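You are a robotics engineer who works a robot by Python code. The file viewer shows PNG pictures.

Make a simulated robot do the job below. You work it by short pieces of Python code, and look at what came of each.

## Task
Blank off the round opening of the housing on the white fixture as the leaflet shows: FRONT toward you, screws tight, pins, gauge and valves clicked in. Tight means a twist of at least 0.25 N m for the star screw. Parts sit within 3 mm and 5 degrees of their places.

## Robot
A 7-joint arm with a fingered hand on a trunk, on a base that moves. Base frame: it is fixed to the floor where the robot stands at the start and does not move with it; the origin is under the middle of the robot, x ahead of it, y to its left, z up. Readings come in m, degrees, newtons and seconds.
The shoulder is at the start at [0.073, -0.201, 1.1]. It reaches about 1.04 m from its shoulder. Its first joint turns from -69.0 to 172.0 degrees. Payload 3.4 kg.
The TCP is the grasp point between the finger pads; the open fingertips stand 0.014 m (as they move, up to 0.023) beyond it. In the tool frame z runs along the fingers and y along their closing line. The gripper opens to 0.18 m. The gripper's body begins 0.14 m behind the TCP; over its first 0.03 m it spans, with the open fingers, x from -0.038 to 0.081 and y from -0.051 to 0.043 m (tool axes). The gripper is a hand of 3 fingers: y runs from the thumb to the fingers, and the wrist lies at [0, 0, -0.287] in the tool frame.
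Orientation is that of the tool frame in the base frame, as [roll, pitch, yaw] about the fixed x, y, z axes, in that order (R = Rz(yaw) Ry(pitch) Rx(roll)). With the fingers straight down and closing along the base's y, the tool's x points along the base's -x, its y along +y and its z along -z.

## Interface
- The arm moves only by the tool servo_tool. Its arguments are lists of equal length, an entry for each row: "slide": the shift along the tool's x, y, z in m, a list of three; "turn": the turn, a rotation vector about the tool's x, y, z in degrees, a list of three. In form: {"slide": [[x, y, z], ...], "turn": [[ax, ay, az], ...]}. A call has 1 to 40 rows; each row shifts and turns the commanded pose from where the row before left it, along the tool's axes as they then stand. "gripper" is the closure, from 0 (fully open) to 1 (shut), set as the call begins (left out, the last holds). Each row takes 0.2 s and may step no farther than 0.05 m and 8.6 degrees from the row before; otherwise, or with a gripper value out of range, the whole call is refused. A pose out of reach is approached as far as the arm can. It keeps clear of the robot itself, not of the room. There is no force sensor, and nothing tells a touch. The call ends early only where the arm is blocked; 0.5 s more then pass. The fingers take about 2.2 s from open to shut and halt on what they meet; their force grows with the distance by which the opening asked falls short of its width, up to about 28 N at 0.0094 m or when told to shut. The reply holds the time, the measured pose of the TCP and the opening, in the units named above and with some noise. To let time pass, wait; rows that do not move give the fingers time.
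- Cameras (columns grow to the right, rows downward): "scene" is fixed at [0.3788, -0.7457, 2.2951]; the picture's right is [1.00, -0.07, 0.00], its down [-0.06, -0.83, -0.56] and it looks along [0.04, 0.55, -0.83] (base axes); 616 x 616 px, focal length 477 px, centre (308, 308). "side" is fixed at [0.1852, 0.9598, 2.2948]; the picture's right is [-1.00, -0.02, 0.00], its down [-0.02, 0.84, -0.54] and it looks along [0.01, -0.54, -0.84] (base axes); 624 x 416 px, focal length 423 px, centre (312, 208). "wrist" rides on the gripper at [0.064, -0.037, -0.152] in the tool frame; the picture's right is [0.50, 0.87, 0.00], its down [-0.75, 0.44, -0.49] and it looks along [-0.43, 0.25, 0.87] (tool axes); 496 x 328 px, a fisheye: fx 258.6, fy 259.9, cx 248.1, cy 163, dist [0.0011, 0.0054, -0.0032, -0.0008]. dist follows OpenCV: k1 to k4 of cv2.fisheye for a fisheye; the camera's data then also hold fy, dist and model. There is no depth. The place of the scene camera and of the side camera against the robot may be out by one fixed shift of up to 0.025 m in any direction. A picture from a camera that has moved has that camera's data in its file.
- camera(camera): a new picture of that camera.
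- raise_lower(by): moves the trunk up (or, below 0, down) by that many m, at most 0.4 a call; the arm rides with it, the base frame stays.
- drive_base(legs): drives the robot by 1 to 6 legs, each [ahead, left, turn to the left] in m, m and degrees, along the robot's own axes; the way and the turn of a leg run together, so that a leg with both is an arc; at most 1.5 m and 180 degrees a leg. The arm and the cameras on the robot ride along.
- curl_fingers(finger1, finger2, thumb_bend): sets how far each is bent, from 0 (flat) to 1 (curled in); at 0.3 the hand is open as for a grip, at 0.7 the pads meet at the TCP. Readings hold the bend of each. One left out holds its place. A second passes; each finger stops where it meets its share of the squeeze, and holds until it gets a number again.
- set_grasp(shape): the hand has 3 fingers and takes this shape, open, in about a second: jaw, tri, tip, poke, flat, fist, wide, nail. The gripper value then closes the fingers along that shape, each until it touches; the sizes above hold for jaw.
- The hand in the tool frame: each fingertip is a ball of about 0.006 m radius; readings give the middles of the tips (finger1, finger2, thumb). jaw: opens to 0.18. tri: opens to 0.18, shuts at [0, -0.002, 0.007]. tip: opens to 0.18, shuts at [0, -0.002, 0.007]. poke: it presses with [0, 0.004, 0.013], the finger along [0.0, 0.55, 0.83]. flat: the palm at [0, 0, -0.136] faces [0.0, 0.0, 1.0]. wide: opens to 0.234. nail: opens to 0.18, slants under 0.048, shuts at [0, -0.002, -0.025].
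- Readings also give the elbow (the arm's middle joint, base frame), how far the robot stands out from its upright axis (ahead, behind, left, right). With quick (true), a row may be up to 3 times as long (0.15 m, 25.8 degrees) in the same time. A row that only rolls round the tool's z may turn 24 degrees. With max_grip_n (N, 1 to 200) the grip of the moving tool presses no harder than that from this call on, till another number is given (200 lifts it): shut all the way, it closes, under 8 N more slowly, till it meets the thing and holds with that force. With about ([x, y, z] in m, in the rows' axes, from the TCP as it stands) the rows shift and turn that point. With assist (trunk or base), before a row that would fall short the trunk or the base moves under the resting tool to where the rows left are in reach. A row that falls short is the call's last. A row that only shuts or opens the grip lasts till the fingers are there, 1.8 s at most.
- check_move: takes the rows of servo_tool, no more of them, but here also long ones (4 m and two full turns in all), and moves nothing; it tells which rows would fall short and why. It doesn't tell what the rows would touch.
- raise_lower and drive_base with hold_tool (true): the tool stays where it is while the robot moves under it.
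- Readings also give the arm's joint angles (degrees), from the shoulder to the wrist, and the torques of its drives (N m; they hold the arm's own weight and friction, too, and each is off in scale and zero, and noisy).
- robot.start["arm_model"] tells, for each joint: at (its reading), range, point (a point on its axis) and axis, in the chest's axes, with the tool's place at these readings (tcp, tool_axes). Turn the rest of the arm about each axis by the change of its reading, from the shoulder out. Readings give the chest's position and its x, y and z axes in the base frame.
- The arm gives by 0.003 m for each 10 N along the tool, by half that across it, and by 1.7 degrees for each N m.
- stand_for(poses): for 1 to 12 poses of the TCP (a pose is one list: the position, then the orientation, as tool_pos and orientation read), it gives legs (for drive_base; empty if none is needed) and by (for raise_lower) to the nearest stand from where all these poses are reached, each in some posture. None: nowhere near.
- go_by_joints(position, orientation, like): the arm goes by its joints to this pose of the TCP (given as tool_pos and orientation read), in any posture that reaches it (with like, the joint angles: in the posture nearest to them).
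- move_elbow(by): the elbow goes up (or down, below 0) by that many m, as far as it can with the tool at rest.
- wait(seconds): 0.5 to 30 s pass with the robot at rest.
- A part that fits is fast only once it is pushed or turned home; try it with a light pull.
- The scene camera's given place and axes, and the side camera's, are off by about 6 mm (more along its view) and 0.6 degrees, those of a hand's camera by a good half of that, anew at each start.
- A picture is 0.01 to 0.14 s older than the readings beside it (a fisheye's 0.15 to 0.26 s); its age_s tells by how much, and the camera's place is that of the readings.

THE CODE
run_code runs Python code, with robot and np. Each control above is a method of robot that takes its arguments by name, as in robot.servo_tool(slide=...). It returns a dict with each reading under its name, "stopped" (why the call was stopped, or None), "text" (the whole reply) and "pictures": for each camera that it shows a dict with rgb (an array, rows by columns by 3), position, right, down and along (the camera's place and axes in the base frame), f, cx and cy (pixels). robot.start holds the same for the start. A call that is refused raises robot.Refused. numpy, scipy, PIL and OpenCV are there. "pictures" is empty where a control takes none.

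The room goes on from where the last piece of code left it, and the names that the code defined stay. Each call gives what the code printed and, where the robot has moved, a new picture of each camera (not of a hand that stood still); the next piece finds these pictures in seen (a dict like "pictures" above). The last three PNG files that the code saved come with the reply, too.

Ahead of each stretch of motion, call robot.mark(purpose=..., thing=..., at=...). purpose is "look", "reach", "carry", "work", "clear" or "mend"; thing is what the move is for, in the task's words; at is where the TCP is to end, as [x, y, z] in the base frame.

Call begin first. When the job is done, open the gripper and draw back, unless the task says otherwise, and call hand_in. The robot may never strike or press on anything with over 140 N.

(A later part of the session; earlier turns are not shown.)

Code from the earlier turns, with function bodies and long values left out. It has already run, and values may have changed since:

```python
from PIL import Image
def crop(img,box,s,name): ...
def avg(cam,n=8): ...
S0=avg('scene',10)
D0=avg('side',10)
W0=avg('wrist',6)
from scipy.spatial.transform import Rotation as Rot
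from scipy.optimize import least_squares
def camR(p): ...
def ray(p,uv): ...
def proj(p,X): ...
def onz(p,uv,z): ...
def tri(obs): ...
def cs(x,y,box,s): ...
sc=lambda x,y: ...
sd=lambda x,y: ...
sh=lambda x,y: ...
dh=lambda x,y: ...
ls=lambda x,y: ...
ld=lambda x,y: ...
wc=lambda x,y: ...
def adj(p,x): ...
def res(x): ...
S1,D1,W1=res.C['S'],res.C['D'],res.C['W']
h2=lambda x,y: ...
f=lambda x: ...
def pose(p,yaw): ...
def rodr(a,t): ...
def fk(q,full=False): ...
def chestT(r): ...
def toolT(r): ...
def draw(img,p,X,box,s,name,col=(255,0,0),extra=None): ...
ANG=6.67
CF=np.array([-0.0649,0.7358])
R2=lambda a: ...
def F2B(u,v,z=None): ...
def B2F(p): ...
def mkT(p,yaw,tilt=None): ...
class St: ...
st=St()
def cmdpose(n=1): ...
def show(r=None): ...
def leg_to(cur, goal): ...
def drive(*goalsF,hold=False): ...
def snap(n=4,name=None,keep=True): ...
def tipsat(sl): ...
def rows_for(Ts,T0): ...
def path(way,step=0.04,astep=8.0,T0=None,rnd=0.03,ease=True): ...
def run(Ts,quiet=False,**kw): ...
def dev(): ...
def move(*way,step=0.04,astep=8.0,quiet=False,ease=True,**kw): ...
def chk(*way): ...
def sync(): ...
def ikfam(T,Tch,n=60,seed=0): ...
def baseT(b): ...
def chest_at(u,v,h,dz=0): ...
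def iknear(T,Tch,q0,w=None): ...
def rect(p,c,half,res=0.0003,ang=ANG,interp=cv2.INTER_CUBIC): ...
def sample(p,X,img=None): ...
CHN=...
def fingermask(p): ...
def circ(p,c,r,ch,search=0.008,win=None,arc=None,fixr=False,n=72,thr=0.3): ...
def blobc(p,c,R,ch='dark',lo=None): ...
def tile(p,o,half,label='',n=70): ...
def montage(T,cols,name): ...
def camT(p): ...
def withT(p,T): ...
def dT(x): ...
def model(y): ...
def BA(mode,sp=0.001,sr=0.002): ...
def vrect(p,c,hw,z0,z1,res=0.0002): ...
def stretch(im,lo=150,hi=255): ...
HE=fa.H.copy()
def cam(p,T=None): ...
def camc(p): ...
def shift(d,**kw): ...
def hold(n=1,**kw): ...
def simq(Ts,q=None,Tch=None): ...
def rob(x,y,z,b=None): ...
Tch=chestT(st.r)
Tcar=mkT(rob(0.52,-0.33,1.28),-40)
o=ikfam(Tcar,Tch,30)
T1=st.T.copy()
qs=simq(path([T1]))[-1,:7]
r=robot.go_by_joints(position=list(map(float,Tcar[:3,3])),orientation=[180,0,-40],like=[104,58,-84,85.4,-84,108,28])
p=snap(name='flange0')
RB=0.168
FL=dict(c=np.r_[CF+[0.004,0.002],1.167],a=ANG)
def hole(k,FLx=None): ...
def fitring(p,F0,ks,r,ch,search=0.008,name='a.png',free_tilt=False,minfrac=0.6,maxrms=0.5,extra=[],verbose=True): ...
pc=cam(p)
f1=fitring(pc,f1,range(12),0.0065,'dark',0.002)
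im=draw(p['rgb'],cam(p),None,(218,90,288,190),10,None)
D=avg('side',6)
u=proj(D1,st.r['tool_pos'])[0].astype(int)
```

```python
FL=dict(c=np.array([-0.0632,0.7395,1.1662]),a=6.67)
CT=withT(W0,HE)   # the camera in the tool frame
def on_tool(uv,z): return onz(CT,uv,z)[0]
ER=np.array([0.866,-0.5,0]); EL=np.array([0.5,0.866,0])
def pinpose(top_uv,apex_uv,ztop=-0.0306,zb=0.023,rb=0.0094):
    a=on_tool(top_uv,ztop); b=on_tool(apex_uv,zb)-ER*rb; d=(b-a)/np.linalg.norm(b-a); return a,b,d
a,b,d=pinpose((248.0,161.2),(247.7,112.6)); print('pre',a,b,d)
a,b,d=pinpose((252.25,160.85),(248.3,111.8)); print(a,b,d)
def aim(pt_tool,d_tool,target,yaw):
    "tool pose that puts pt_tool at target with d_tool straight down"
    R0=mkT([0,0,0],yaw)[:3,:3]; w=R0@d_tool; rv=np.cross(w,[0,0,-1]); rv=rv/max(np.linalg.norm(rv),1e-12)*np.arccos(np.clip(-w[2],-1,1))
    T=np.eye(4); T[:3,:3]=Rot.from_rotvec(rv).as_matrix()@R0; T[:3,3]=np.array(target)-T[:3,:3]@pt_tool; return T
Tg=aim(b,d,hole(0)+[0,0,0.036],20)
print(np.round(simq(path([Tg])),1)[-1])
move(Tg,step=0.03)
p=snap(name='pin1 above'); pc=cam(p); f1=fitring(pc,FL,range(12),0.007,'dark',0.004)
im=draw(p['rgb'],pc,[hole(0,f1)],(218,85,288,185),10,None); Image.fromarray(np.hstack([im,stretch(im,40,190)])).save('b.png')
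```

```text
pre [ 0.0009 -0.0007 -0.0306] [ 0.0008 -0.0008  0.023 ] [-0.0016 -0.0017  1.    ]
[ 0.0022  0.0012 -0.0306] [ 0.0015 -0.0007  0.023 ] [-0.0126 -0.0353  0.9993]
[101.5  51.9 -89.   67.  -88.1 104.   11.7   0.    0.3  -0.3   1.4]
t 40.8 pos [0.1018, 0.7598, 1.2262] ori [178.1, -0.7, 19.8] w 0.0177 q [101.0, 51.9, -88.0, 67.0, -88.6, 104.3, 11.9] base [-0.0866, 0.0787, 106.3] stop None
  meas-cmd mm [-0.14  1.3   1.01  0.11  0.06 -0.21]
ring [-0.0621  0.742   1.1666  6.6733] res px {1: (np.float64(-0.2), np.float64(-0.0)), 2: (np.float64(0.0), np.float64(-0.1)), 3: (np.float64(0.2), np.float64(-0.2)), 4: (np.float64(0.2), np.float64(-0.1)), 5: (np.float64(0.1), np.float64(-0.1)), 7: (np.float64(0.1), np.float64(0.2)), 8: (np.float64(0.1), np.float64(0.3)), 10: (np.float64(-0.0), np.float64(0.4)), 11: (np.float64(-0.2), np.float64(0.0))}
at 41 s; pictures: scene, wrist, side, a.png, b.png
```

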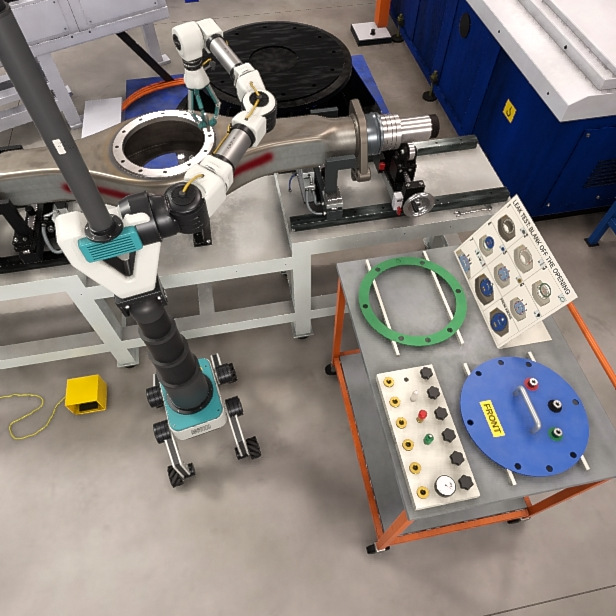

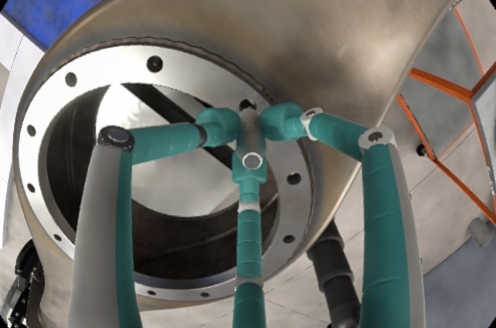

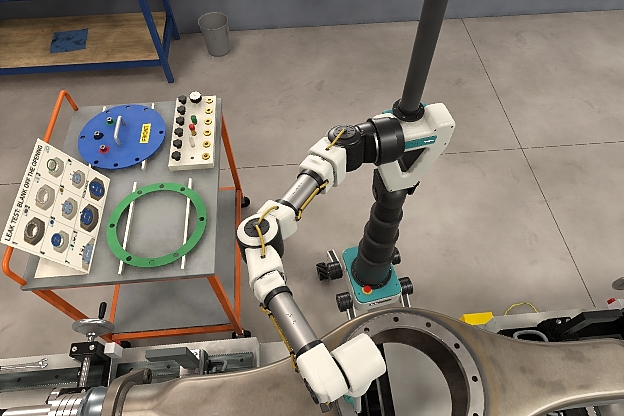

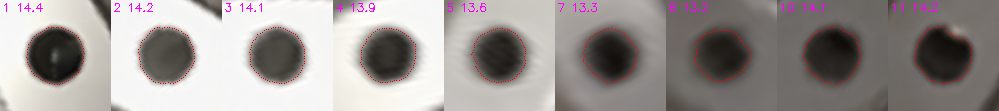

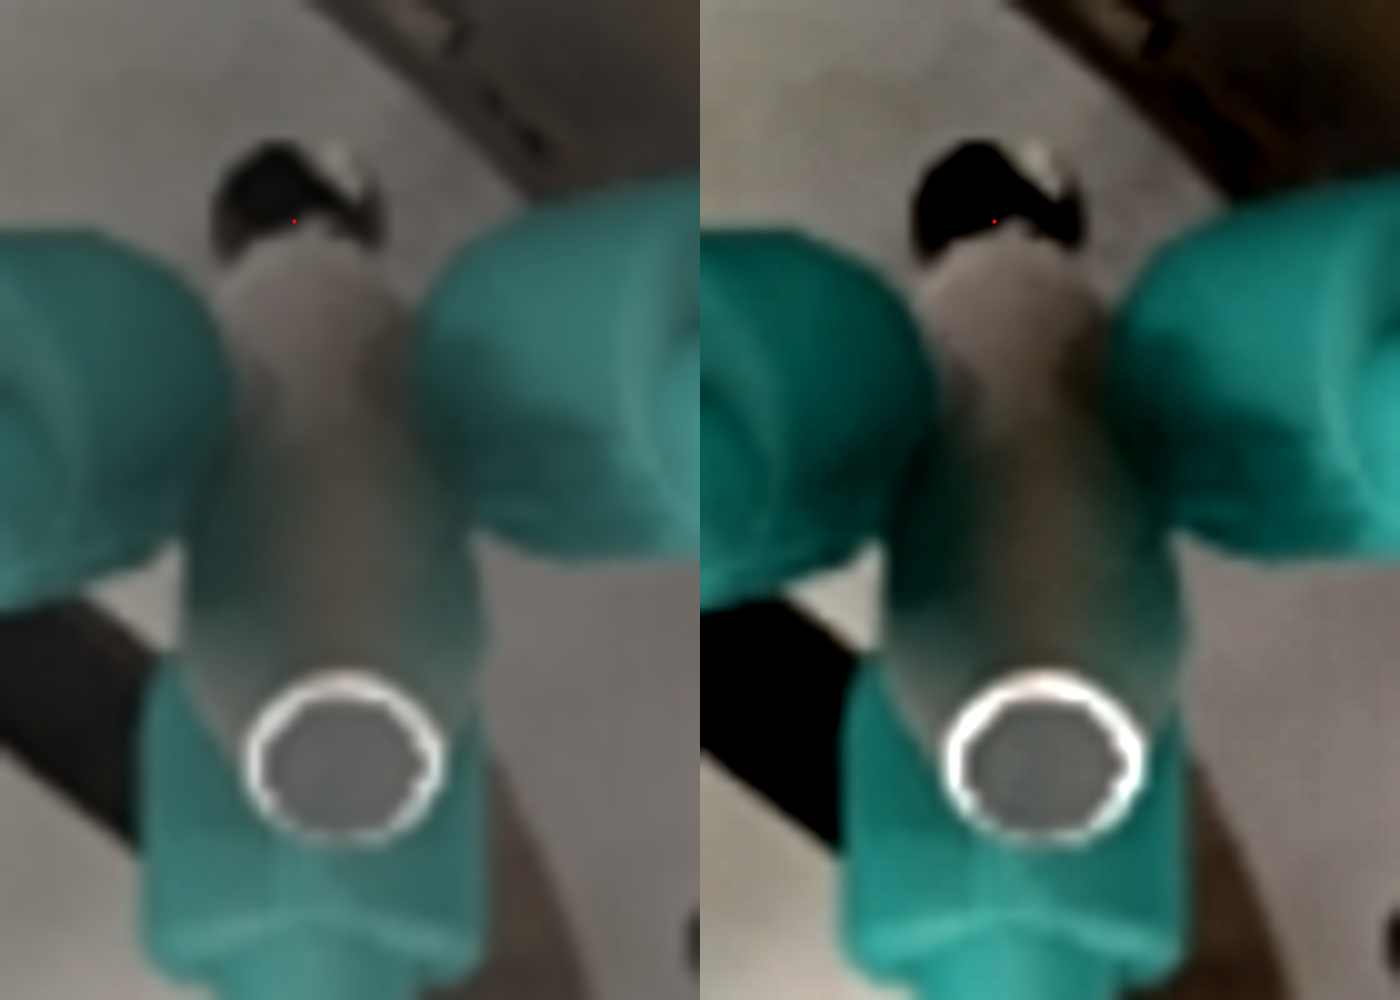

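```python
def toolpt(p,X): return p['T'][:3,:3].T@(np.array(X)-p['T'][:3,3])
tip_t=b+d*0.019
Th=p['T']; tipw=Th[:3,:3]@tip_t+Th[:3,3]; err=hole(0,f1)-tipw; print('hole - tip',err*1000,'pin axis',Th[:3,:3]@d)
shift([err[0],err[1],-0.013],step=0.007)
p=snap(name='pin1 mouth'); pc=cam(p); f1=fitring(pc,f1,range(1,12),0.007,'dark',0.003,name=None)
Th=p['T']; tipw=Th[:3,:3]@tip_t+Th[:3,3]; err=hole(0,f1)-tipw; print('hole - tip',err*1000)
def ringpts(c,r,n=24): 
    a=np.linspace(0,2*np.pi,n,endpoint=False); return np.array(c)+np.c_[np.cos(a),np.sin(a),0*a]*r
im=draw(p['rgb'],pc,ringpts(hole(0,f1),0.007),(218,85,288,185),10,None); Image.fromarray(np.hstack([im,stretch(draw(p['rgb'],pc,None,(218,85,288,185),10,None),40,190)])).save('b.png')
```

```text
hole - tip [  1.2949   1.1093 -17.6228] pin axis [-0.0011  0.0019 -1.    ]
t 41.8 pos [0.1025, 0.7583, 1.2117] ori [178.2, -0.7, 19.9] w 0.0177 q [99.8, 52.4, -88.1, 67.9, -88.9, 103.0, 12.2] base [-0.0866, 0.0787, 106.3] stop None
  meas-cmd mm [-0.74 -1.31 -0.49  0.2   0.1  -0.11]
ring [-0.0623  0.7387  1.1661  6.779 ] res px {1: (np.float64(-0.4), np.float64(-0.1)), 2: (np.float64(-0.1), np.float64(-0.0)), 3: (np.float64(0.2), np.float64(-0.2)), 4: (np.float64(0.3), np.float64(-0.2)), 5: (np.float64(0.2), np.float64(-0.2)), 7: (np.float64(0.1), np.float64(0.1)), 8: (np.float64(0.2), np.float64(0.4)), 10: (np.float64(-0.0), np.float64(0.5)), 11: (np.float64(-0.1), np.float64(0.2))}
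hole - tip [ 0.4168 -0.4584 -3.635 ]
at 42 s; pictures: scene, wrist, side, b.png
```

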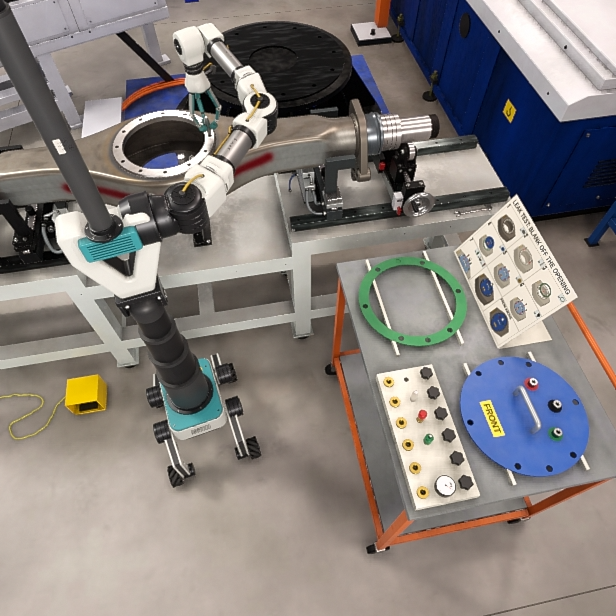

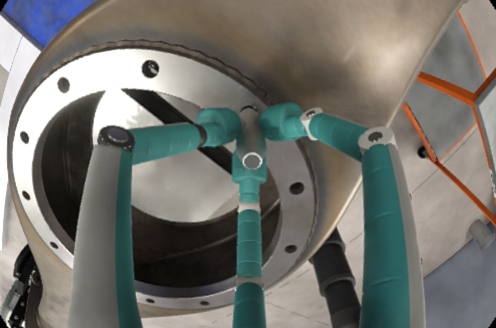

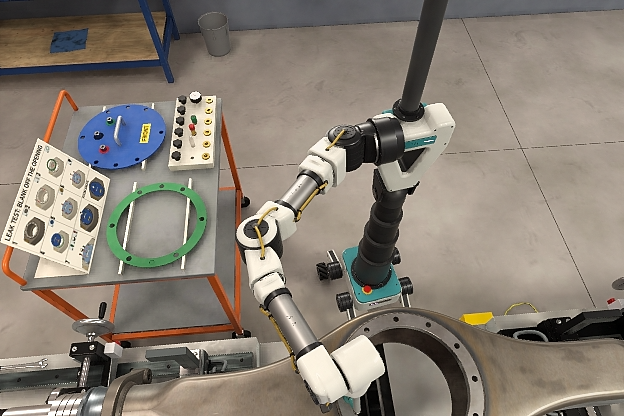

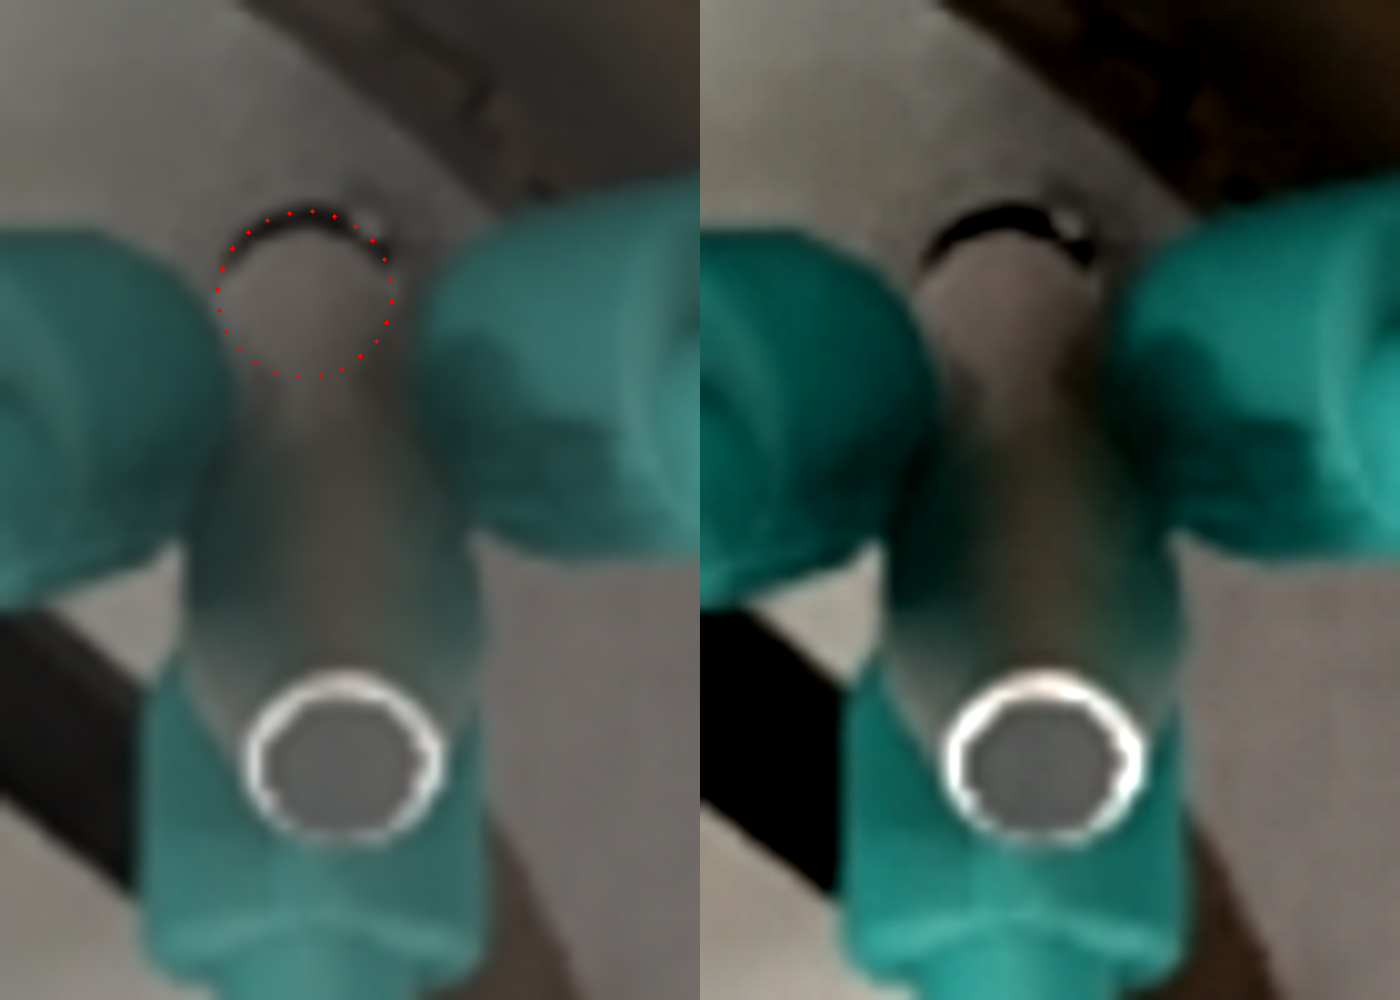

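```python
def snap(n=4,name=None,keep=True):
    p=avg('wrist',n); p['Tm']=toolT(st.r); p['Tc']=st.T.copy(); p['T']=st.T.copy(); p['rd']={k:v for k,v in st.r.items() if k not in('pictures','text')}; p['name']=name
    if keep: st.views.append(p)
    st.p=p; return p
def flstate(p,ks=range(12)):
    f=fitring(cam(p),FL,ks,0.007,'dark',0.006,name=None,free_tilt=True,verbose=False)
    print('  true-cmd mm',np.round((FL['c']-f['c'])*1000,1),'tilt',np.round(np.degrees(f['x'][4:]),2),'n',len(f['ob']),'tau',st.r['joint torques']); return f
p=snap(); f0=flstate(p,range(1,12)); FL['c']=f0['c'].copy(); print(FL)
robot.mark(purpose='work',thing='first pin',at=list(hole(0)+[0,0,0.023]))
shift([0.0006,0,-0.012],step=0.004)
p=snap(name='pin1 in1'); flstate(p,range(1,12)); print(st.r['fingertips'])
draw(p['rgb'],pc,None,(218,85,288,185),8,'b.png');
```

```text
true-cmd mm [-1.9  0.1 -0.1] tilt [0.07 0.04] n 9 tau [25.82, -3.84, 10.89, 0.31, 0.55, -0.11, 0.03]
{'c': array([-0.0613,  0.7394,  1.1663]), 'a': 6.67}
t 43.4 pos [0.103, 0.7541, 1.2015] ori [177.3, -0.4, 19.8] w 0.017 q [98.7, 52.5, -88.2, 67.4, -88.6, 102.7, 11.7] base [-0.0866, 0.0785, 106.3] stop None
  meas-cmd mm [-0.84 -5.51  1.31 -0.74  0.07 -0.22]
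  true-cmd mm [-2.7  0.9 -0. ] tilt [194.36 -75.9 ] n 1 tau [25.57, -4.56, 10.11, -1.79, -0.89, -3.59, -0.05]
[[0.011, 0.0076, 0.0049], [-0.0081, 0.0037, 0.0054], [-0.0003, -0.0127, 0.0073]]
at 43 s; pictures: scene, wrist, side, b.png
```

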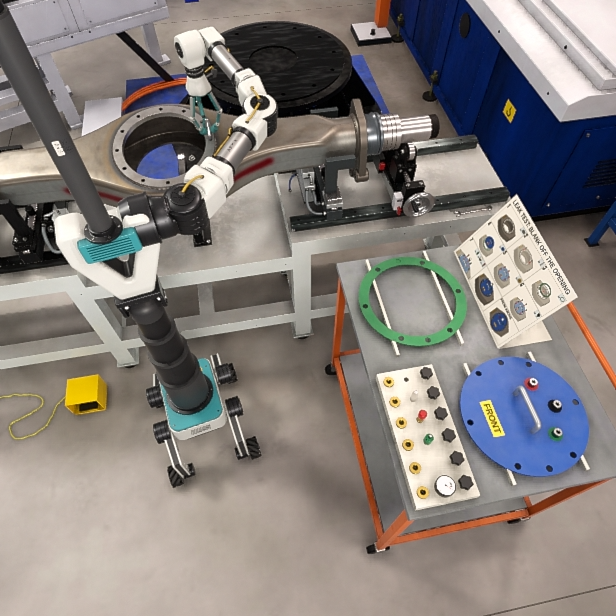

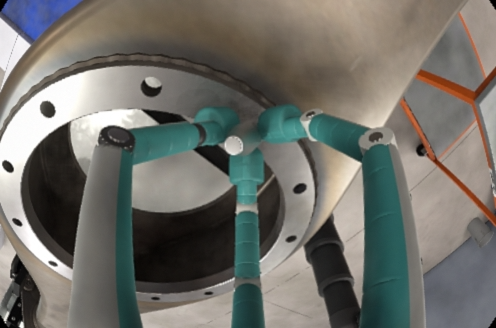

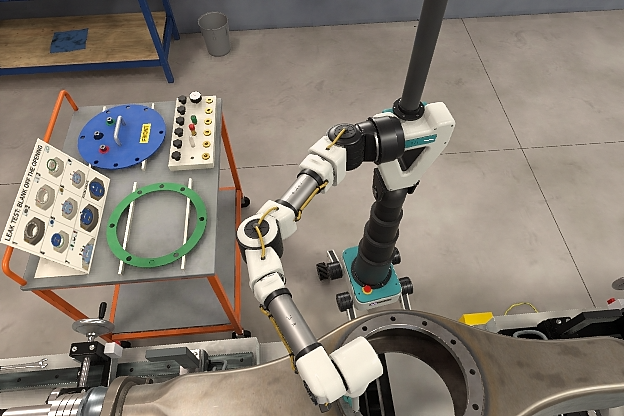

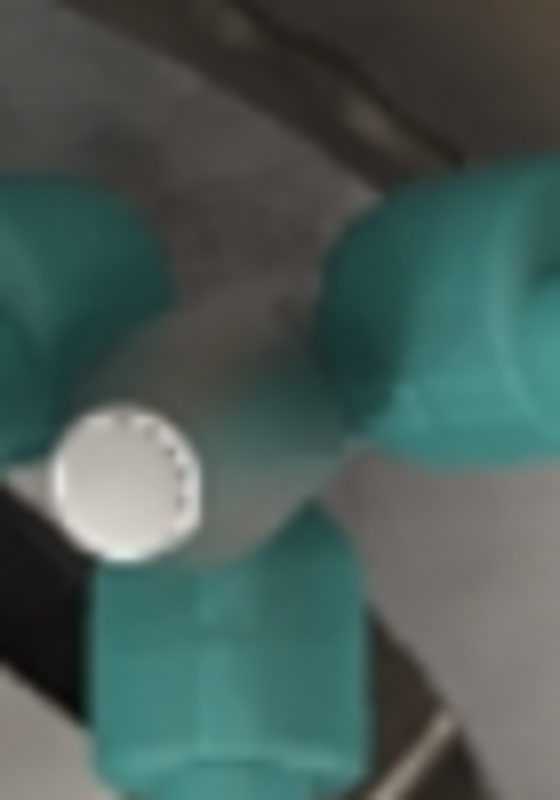

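```python
S=avg('scene',4); D=avg('side',4)
a=draw(S0['rgb'],S1,None,(0,80,460,290),3,None); b=draw(S['rgb'],S1,None,(0,80,460,290),3,None); Image.fromarray(np.vstack([a,b])).save('a.png')
a=draw(D0['rgb'],D1,None,(0,280,624,416),2,None); b=draw(D['rgb'],D1,None,(0,280,624,416),2,None); Image.fromarray(np.vstack([a,b])).save('b.png')
a=draw(st.views[-2]['rgb'],pc,None,(0,0,496,328),2,None); b=draw(p['rgb'],pc,None,(0,0,496,328),2,None); Image.fromarray(np.vstack([a,b])).save('c.png')
print(st.r['text'])
```

```text
time_s: 43.4
tool_pos: [0.103, 0.7541, 1.2015]
orientation: [177.3, -0.4, 19.8]
grip_width: 0.017
shape: jaw
bend: [0.68, 0.69, 0.67]
fingertips: [[0.011, 0.0076, 0.0049], [-0.0081, 0.0037, 0.0054], [-0.0003, -0.0127, 0.0073]]
joint angles: [98.7, 52.5, -88.2, 67.4, -88.6, 102.7, 11.7]
joint torques: [25.57, -4.56, 10.11, -1.79, -0.89, -3.59, -0.05]
elbow: [0.3053, 0.4841, 1.4278]
joints allow a turn about the tool's z of: [160.0, -180.0]
trunk travel left (down, up): [-0.495, 0.047]
robot x, y, heading: [-0.0866, 0.0785, 106.3]
stands out: [0.668, 0.281, 0.261, 0.562]
chest position: [-0.0805, 0.0826, 1.3881]
chest axes: [[-0.2819, 0.9595, -0.002], [-0.9594, -0.2819, 0.0041], [0.0034, 0.0031, 1.0]]
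at 43 s; pictures: a.png, b.png, c.png
```

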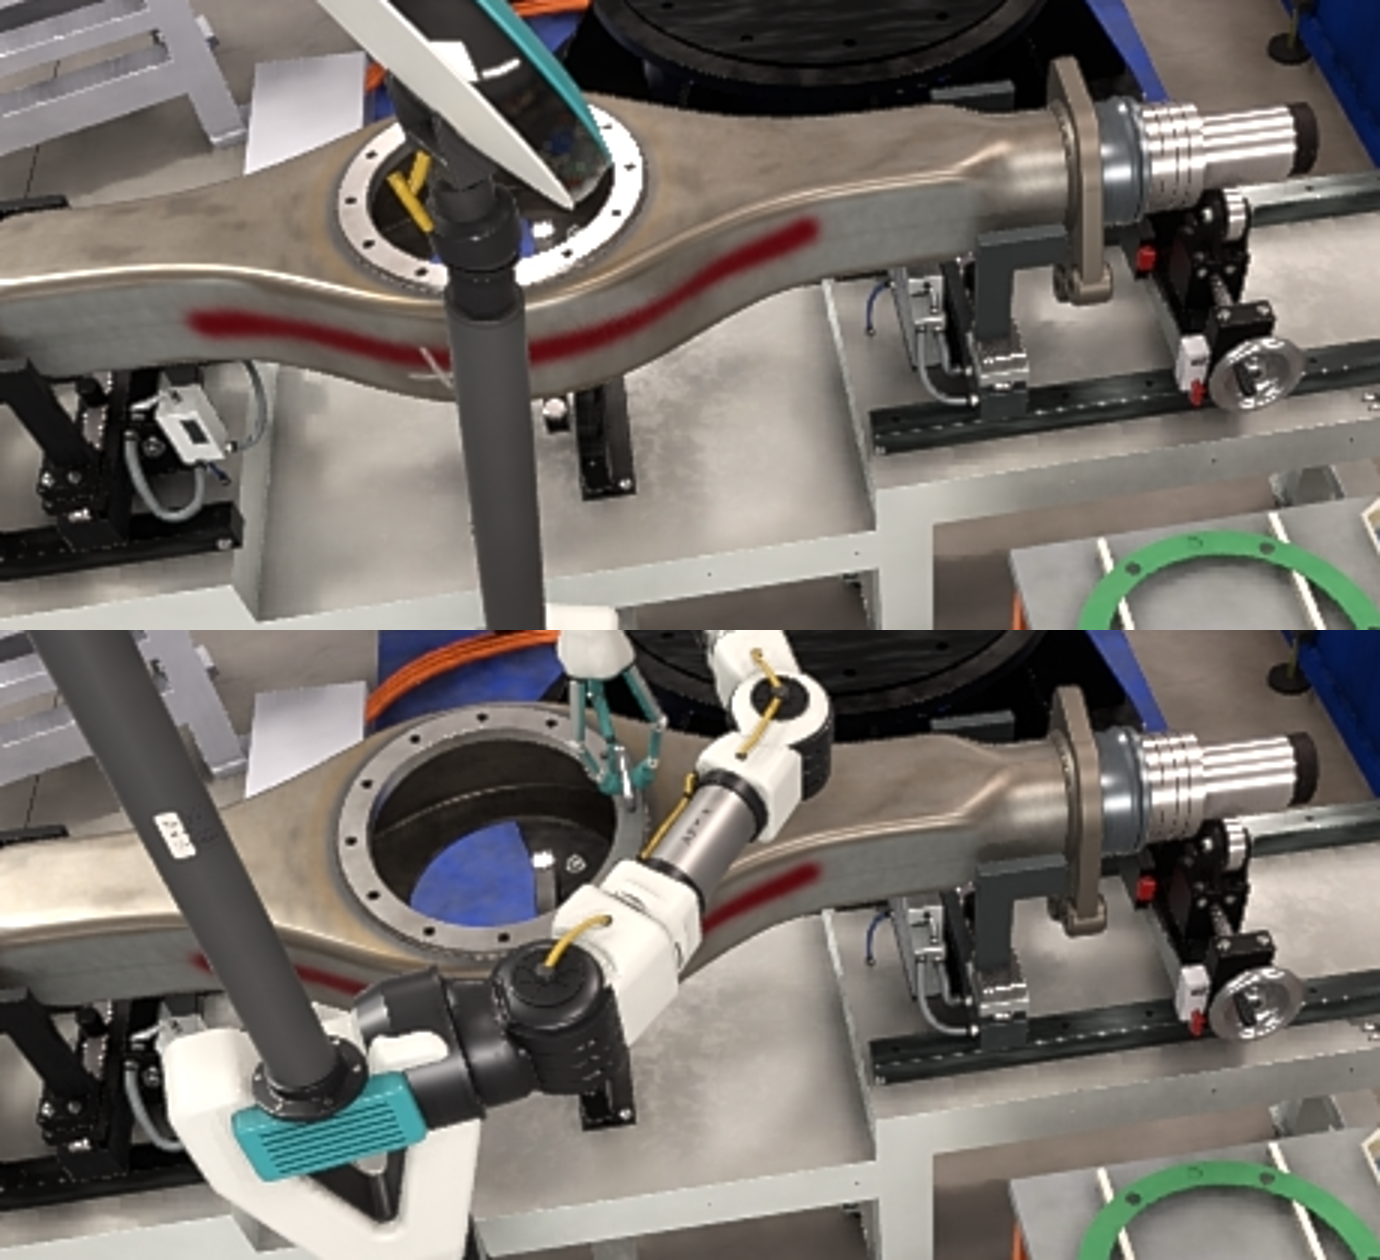

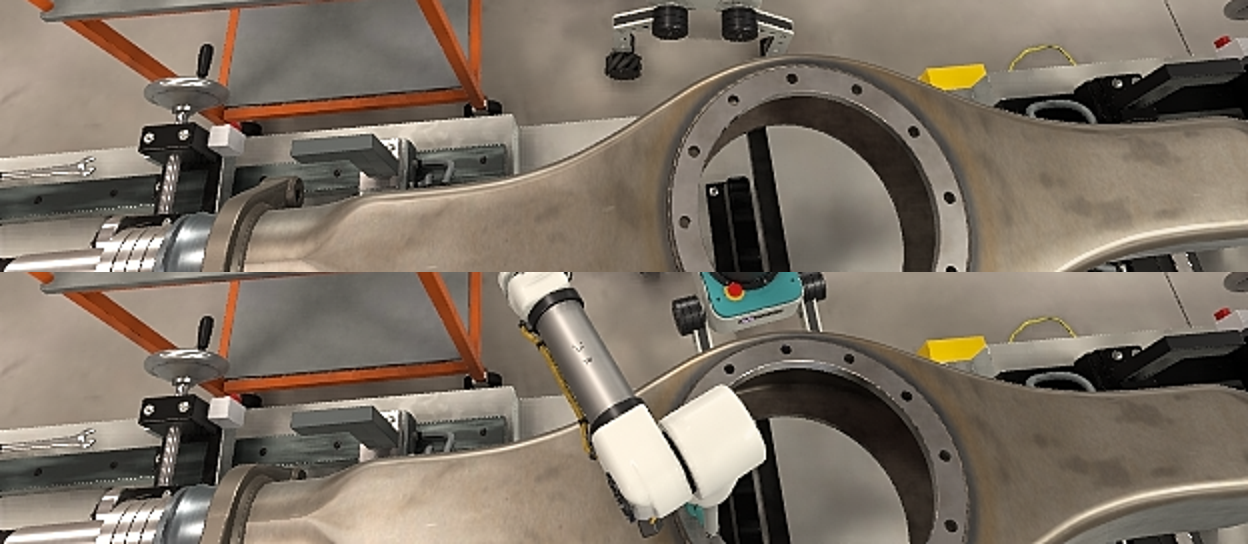

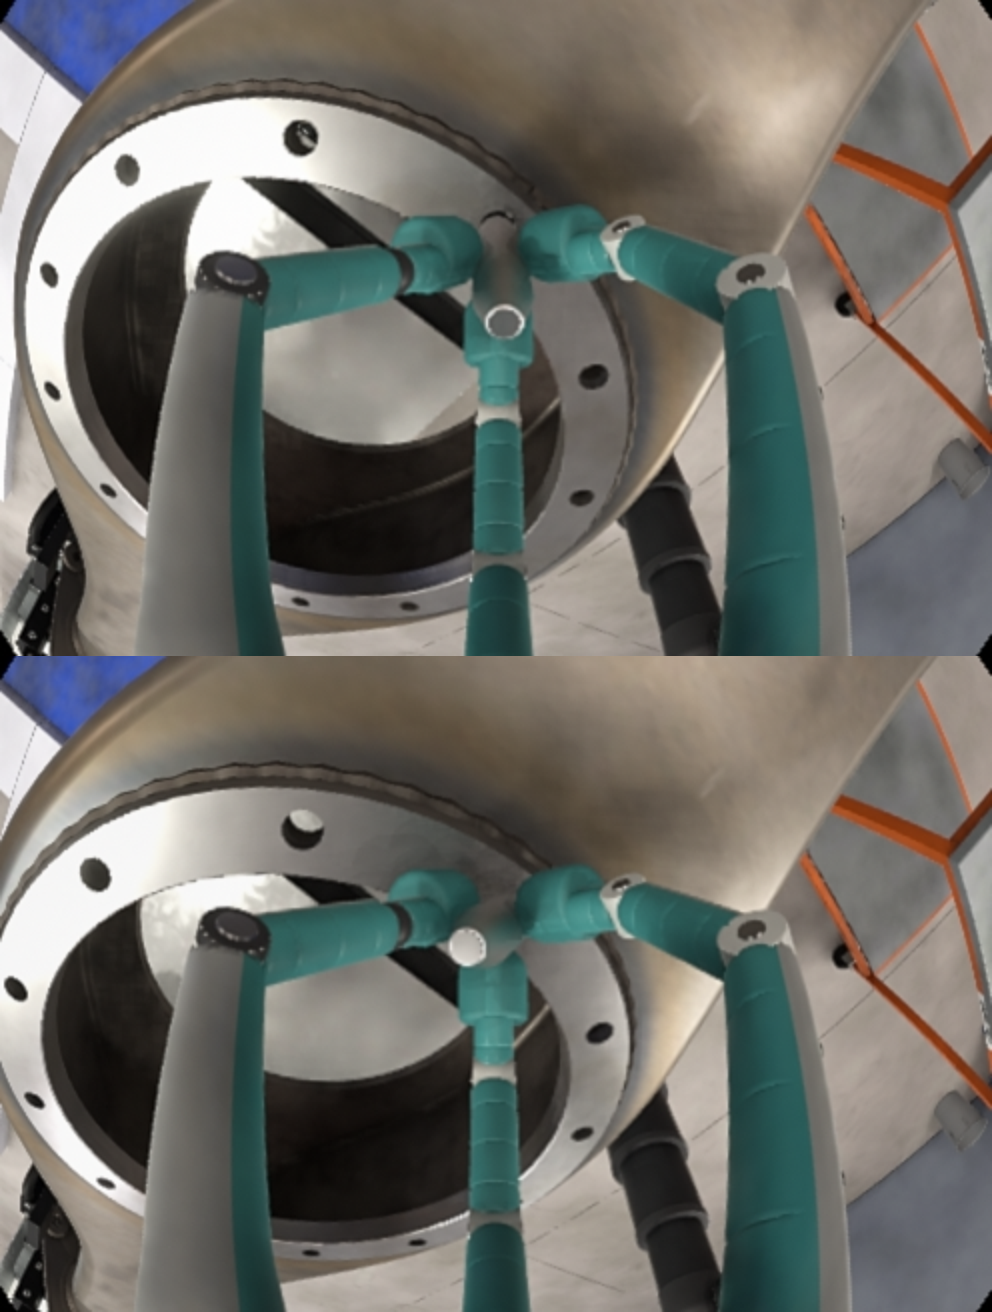

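```python
def jac(r):
    Tch=chestT(r); T,P,A=fk(r['joint angles'],True); T=Tch@T; P=P@Tch[:3,:3].T+Tch[:3,3]; A=A@Tch[:3,:3].T
    return np.vstack([np.cross(A,T[:3,3]-P).T,A.T])
def wrench(r,tau0,full=False):
    J=jac(r); dt=np.array(r['joint torques'])-np.array(tau0); w=1/np.array([.8,.8,.6,.5,.1,.1,.05])
    A_=-(J.T if full else J[:3].T); x=np.linalg.lstsq(A_*w[:,None],dt*w,rcond=None)[0]; return x,dt-A_@x
tau0=[25.82,-3.84,10.89,0.31,0.55,-0.11,0.03]
print(wrench(st.r,tau0)); print(wrench(st.r,tau0,True))
# check the sign with gravity: holding torque of a 1 N downward load at the wrist
print('tau for 1 N down',-jac(st.r)[:3].T@[0,0,-1.])
def pnp(pcam,corr,x0):
    def P_(x,ks): 
        R=Rot.from_euler('z',ANG,degrees=True).as_matrix()@Rot.from_rotvec(x[3:6]).as_matrix()
        return np.array([x[:3]+R@np.r_[R2(30*k)@[RB,0],0] for k in ks])
    ks=[k for k,_ in corr]; s=least_squares(lambda x:(proj(pcam,P_(x,ks))-np.array([u for _,u in corr])).ravel(),x0,x_scale='jac')
    return s,P_(s.x,range(12))
c2=lambda x,y:cs(x,y-656,(0,0),2)
corr=[(1,c2(303,828)),(2,c2(95,874)),(3,c2(16,988)),(4,c2(34,1100)),(5,c2(105,1183)),(7,c2(311,1253)),(8,c2(417,1243)),(10,c2(582,1134)),(11,c2(599,1033))]
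pm=withT(p,p['Tm']@HE); s,HP=pnp(pm,corr,np.r_[FL['c'],0.2,0,0]); print(s.x[:3]-FL['c'],np.degrees(s.x[3:]),s.fun); print('hole0',HP[0],'in tool',p['Tm'][:3,:3].T@(HP[0]-p['Tm'][:3,3]))
# by the fixed scene camera
b3=lambda x,y:cs(x,y-630,(0,80),3)
corrS=[(2,b3(552,723)),(3,b3(482,717)),(4,b3(415,739)),(5,b3(366,783)),(6,b3(351,841)),(7,b3(373,896)),(8,b3(430,932)),(9,b3(503,938))]
s2,_=pnp(S1,corrS,np.r_[FL['c'],0.2,0,0]); print(s2.x[:3]-FL['c'],np.degrees(s2.x[3:]),s2.fun)
u=proj(S1,st.r['tool_pos'])[0].astype(int); draw(S['rgb'],S1,None,(u[0]-25,u[1]-25,u[0]+25,u[1]+25),16,'a.png')
draw(S0['rgb'],S1,None,(270,90,450,230),7,'b.png');draw(S0['rgb'],S1,None,(0,170,240,290),6,'c.png');
```

```text
(array([  3.0272, -11.9825,   5.2627]), array([ 0.4949,  0.9244, -0.8277, -0.6485,  0.0624, -0.0251, -0.0798]))
(array([  1.4823, -13.2838,   5.5387,   0.3935,  -0.5022,  -0.0505]), array([ 0.7405,  0.0164, -0.7324,  0.0013,  0.0108, -0.0076, -0.    ]))
tau for 1 N down [ 0.5727 -0.0247  0.3545 -0.0152  0.0644  0.0132  0.    ]
[ 0.     -0.0156 -0.0013] [11.2592  0.2775 -0.1943] [-0.2031  0.5482  0.1718 -0.4665 -0.2334  0.0366 -0.0475 -0.1052  0.2077  0.0698 -0.1765  0.158   0.1363 -0.0531 -0.0634 -0.1648  0.2268 -0.0882]
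hole0 [0.1056 0.7428 1.1641] in tool [-0.0016  0.0098  0.0379]
[-0.001  -0.0222 -0.0046] [11.9839  0.0231  0.0069] [-0.1505  0.01    0.0759 -0.0355 -0.0188 -0.1131  0.191   0.2018 -0.1298 -0.0004  0.0407 -0.1066 -0.2153 -0.0613  0.2061  0.1044]
at 43 s; pictures: a.png, b.png, c.png
```

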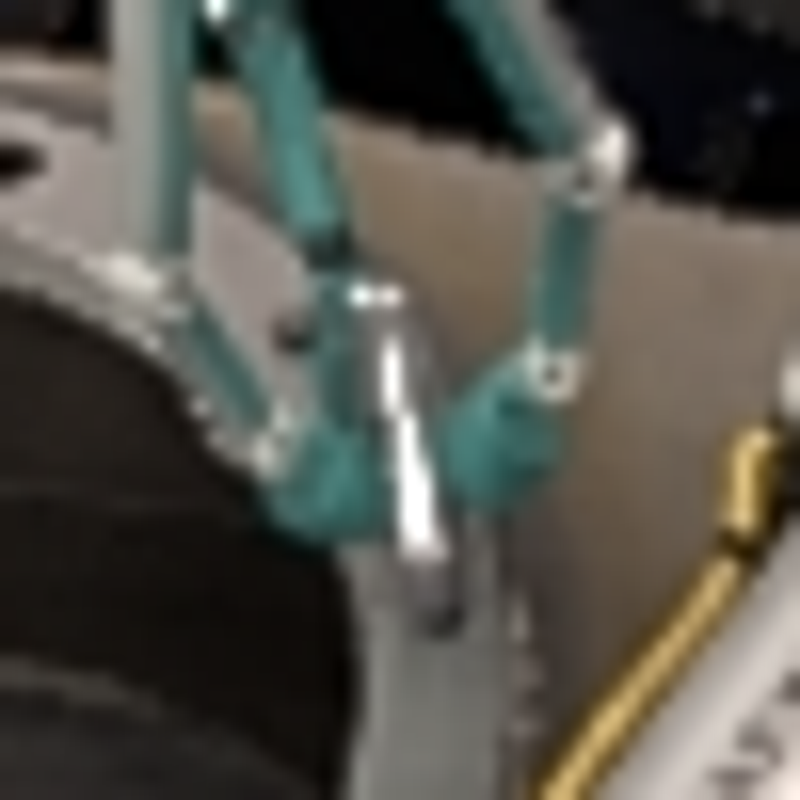

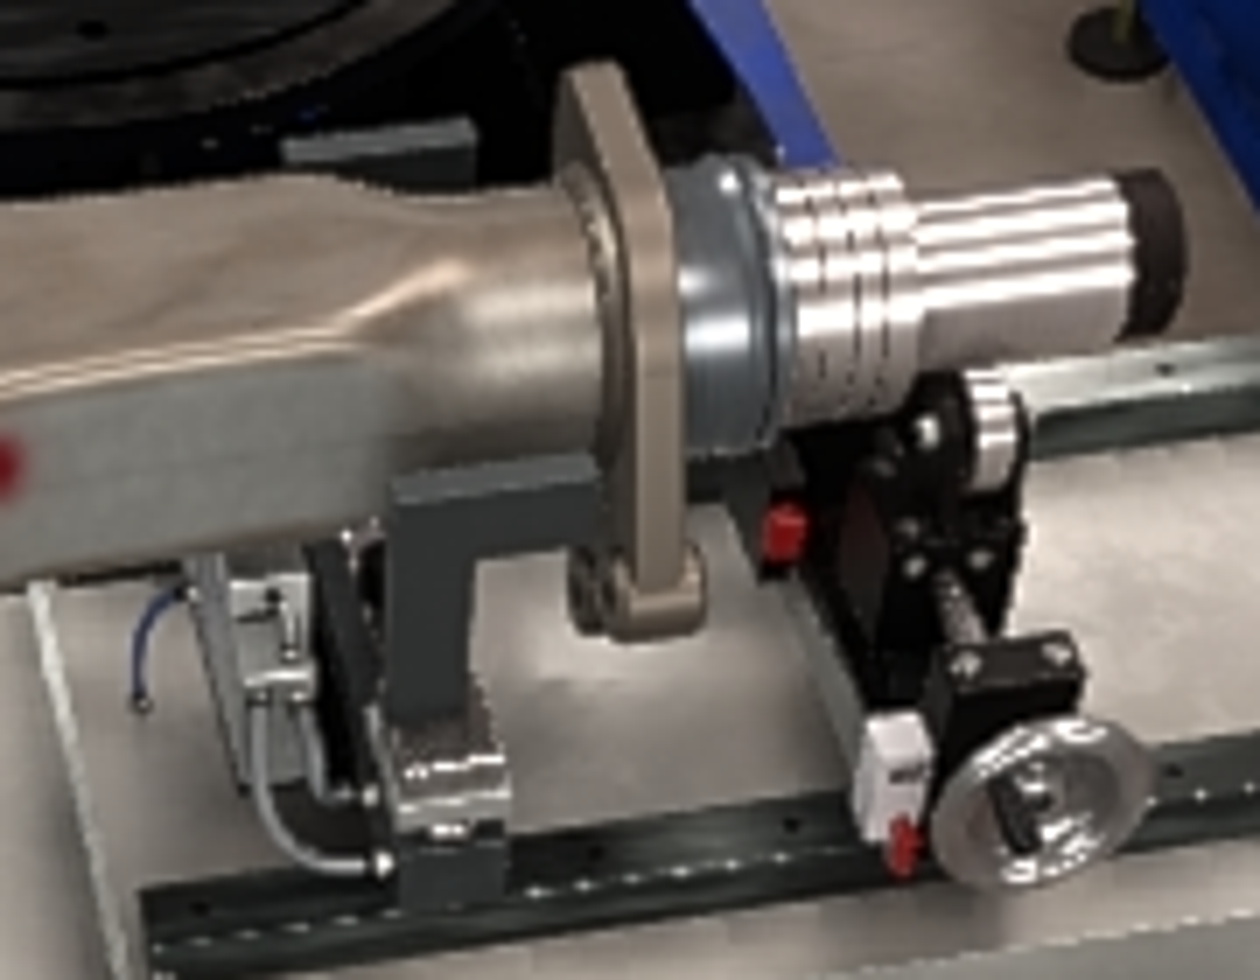

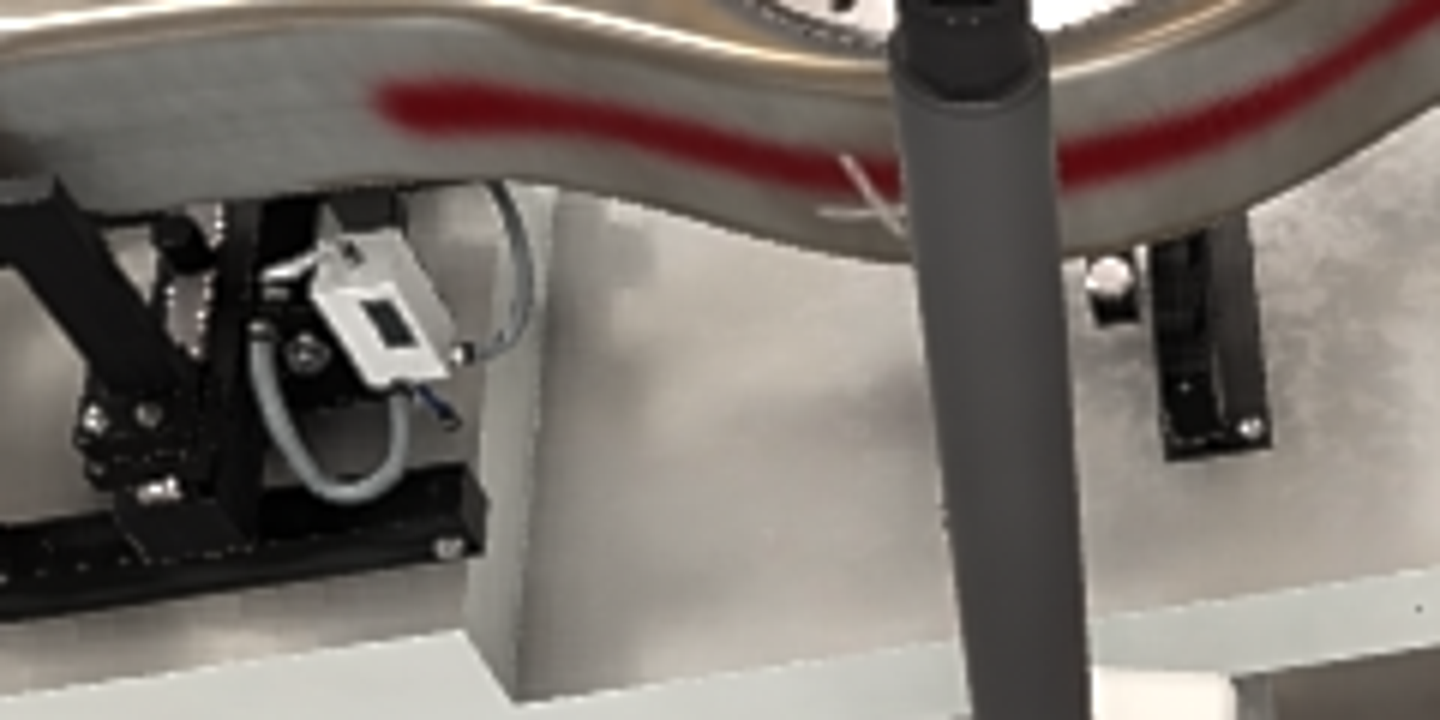

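```python
HST=dict(x=s.x.copy())
def Rh(x): return Rot.from_euler('z',ANG,degrees=True).as_matrix()@Rot.from_rotvec(x[3:6]).as_matrix()
def hpts(x,ks,dz=0): return np.array([x[:3]+Rh(x)@np.r_[R2(30*k)@[RB,0],dz] for k in ks])
def intoH(pcam,x):
    "the same picture, with the camera given in the flange's own frame"
    T=np.eye(4);T[:3,:3]=Rh(x);T[:3,3]=x[:3]; return withT(pcam,np.linalg.inv(T)@camT(pcam))
AX=0.082
def xroll(a): 
    x=np.r_[0,0,0,np.radians(a),0,0.]; x[:3]=FL['c']-[0,0,AX]+Rh(x)@[0,0,AX]; return x
def track(pcam,x0=None,ks=range(12),r=0.007,ch='dark',dz=0,scan=None,name=None,minfrac=0.55):
    x=np.array(HST['x'] if x0 is None else x0)
    if scan is not None:
        img=CHN[ch](pcam['rgb'].astype(np.float32)); img[fingermask(pcam)]=np.nan; best=[]
        a_=np.linspace(0,2*np.pi,12,endpoint=False); U=np.c_[np.cos(a_),np.sin(a_),0*a_]
        for a in scan:
            xx=xroll(a); C_=hpts(xx,ks,dz); V=U@Rh(xx).T
            d_=sample(pcam,C_[:,None]+V*r*0.4,img)-sample(pcam,C_[:,None]+V*r*1.6,img); best.append(np.nansum(np.sign(d_)*np.sqrt(np.abs(d_))))
        x=xroll(scan[int(np.argmax(best))])
    for it in range(2):
        q=intoH(pcam,x); ob=[];tl=[]
        for k in ks:
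            X=np.r_[R2(30*k)@[RB,0],dz]; uv=proj(q,X)[0]
            if not(5<uv[0]<pcam['rgb'].shape[1]-5 and 5<uv[1]<pcam['rgb'].shape[0]-5): continue
            o=circ(q,X,r,ch,0.007 if it==0 else 0.002,thr=0.2)
            if o and o['frac']>minfrac and o['rms']<0.55 and abs(o['r']-r)<0.25*r: ob.append((k,o['uv'])); tl.append(tile(q,o,2*r,'%d %.1f'%(k,o['r']*2000),n=55))
        if len(ob)<3: print('track: too few',len(ob)); return None
        x0_=x.copy(); kk=[k for k,_ in ob]; U_=np.array([u for _,u in ob])
        s_=least_squares(lambda x:np.r_[(proj(pcam,hpts(x,kk,dz))-U_).ravel()/0.2,(x[:3]-x0_[:3])/0.02,(x[3]-x0_[3])/0.2,x[4:]/0.005],x,loss='soft_l1',x_scale='jac'); x=s_.x
    if name: montage(tl,min(len(tl),10),name)
    print('  housing d mm',np.round((x[:3]-FL['c'])*1000,1),'roll,pitch,yaw',np.round(np.degrees(x[3:]),2),'holes',kk,'rms',round(float(np.sqrt(np.mean(s_.fun[:-6]**2)))*.2,2))
    HST['x']=x; return x
track(pm,ks=range(1,12))
for i in range(2):
    st.r=robot.wait(seconds=0.7); p=snap(2); show(); print(wrench(st.r,tau0)[0]); track(withT(p,p['Tm']@HE),ks=range(1,12))
```

```text
housing d mm [ -0.1 -15.7  -1.3] roll,pitch,yaw [11.38  0.12 -0.17] holes [1, 2, 3, 4, 5, 7, 8, 10, 11] rms 0.08
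t 44.1 pos [0.1031, 0.754, 1.2014] ori [177.2, -0.3, 19.9] w 0.0175 q [98.6, 52.5, -88.2, 67.3, -88.6, 102.7, 11.6] base [-0.0865, 0.0786, 106.3] stop None
[  2.7411 -12.3054   4.4545]
  housing d mm [  0.2 -16.4  -1.4] roll,pitch,yaw [11.98  0.13 -0.04] holes [1, 2, 3, 4, 5, 7, 8, 10, 11] rms 0.06
t 44.8 pos [0.1032, 0.7541, 1.2014] ori [177.2, -0.3, 19.8] w 0.0175 q [98.6, 52.5, -88.2, 67.3, -88.6, 102.7, 11.6] base [-0.0865, 0.0787, 106.3] stop None
[  2.5982 -12.3347   4.607 ]
  housing d mm [  0.2 -16.1  -1.4] roll,pitch,yaw [12.01  0.1  -0.13] holes [1, 2, 3, 4, 5, 7, 8, 10, 11] rms 0.04
at 45 s; pictures: scene, wrist, side
```

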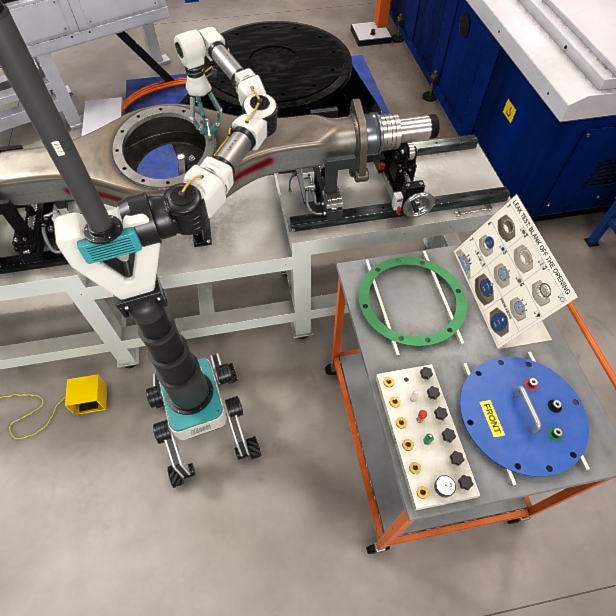

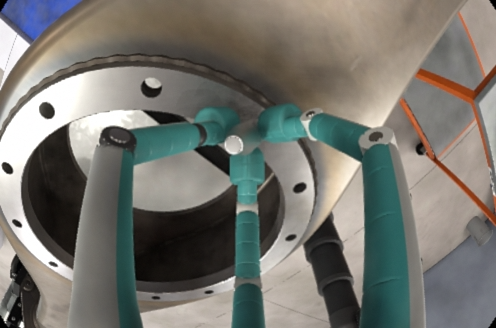

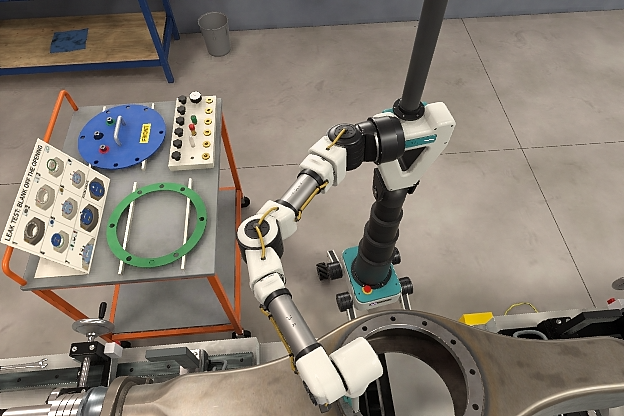

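```python
EV=np.r_[R2(ANG)@[0,1],0]; EU=np.r_[R2(ANG)@[1,0],0]
def toFv(w): return np.r_[R2(-ANG)@w[:2],w[2]]
def pintop(p,guess=None,z=-0.0306):
    q=withT(p,HE); g=st.ptop if guess is None else guess
    best=None
    for ch,r_ in (('bright',0.0052),('dark',0.0041)):
        o=circ(q,on_tool(g,z),r_,ch,0.005,thr=0.1,win=0.001)
        if o and (best is None or o['rms']<best['rms']): best=o
    if best: st.ptop=best['uv']
    return best
st.ptop=(233.5,145)
def status(ks=range(1,12)):
    p=snap(2); x=track(withT(p,p['Tm']@HE),ks=ks,scan=np.arange(-15,30,0.5)); F=toFv(wrench(st.r,tau0)[0]); o=pintop(p)
    print('  F(u,v,z)',np.round(F,1),'dev',dev(),'top',None if o is None else np.round(o['uv'],1),'w',st.r['grip_width']); return x,F
robot.mark(purpose='mend',thing='housing',at=list(st.T[:3,3]+EV*0.012))
for i in range(3):
    shift(EV*0.002,step=0.001,quiet=True); x,F=status()
    if x is None or np.linalg.norm(F)>24: break
draw(st.p['rgb'],pc,None,(208,85,288,185),8,'b.png');
```

```text
housing d mm [ -0.4 -15.5  -1. ] roll,pitch,yaw [12.08 -0.04 -0.05] holes [1, 2, 3, 4, 5, 7, 8, 10, 11] rms 0.06
  F(u,v,z) [  1.1 -14.4   4.1] dev [-1.01 -5.6   2.11 -0.93  0.   -0.22] top [233.  142.5] w 0.0176
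  housing d mm [ -0.7 -14.2  -1.4] roll,pitch,yaw [12.09 -0.11 -0.19] holes [1, 2, 3, 4, 5, 7, 8, 10, 11] rms 0.05
  F(u,v,z) [  2.3 -16.4   5.2] dev [-1.37 -6.29  1.91 -0.99 -0.12 -0.42] top [231.8 142.5] w 0.0175
  housing d mm [ -0.2 -15.1  -1.4] roll,pitch,yaw [12.07  0.01 -0.1 ] holes [1, 2, 3, 4, 5, 7, 8, 10, 11] rms 0.06
  F(u,v,z) [  2.5 -18.9   4.6] dev [-1.34 -7.37  1.61 -1.21 -0.1  -0.32] top [231.  141.6] w 0.0172
at 47 s; pictures: scene, wrist, side, b.png
```

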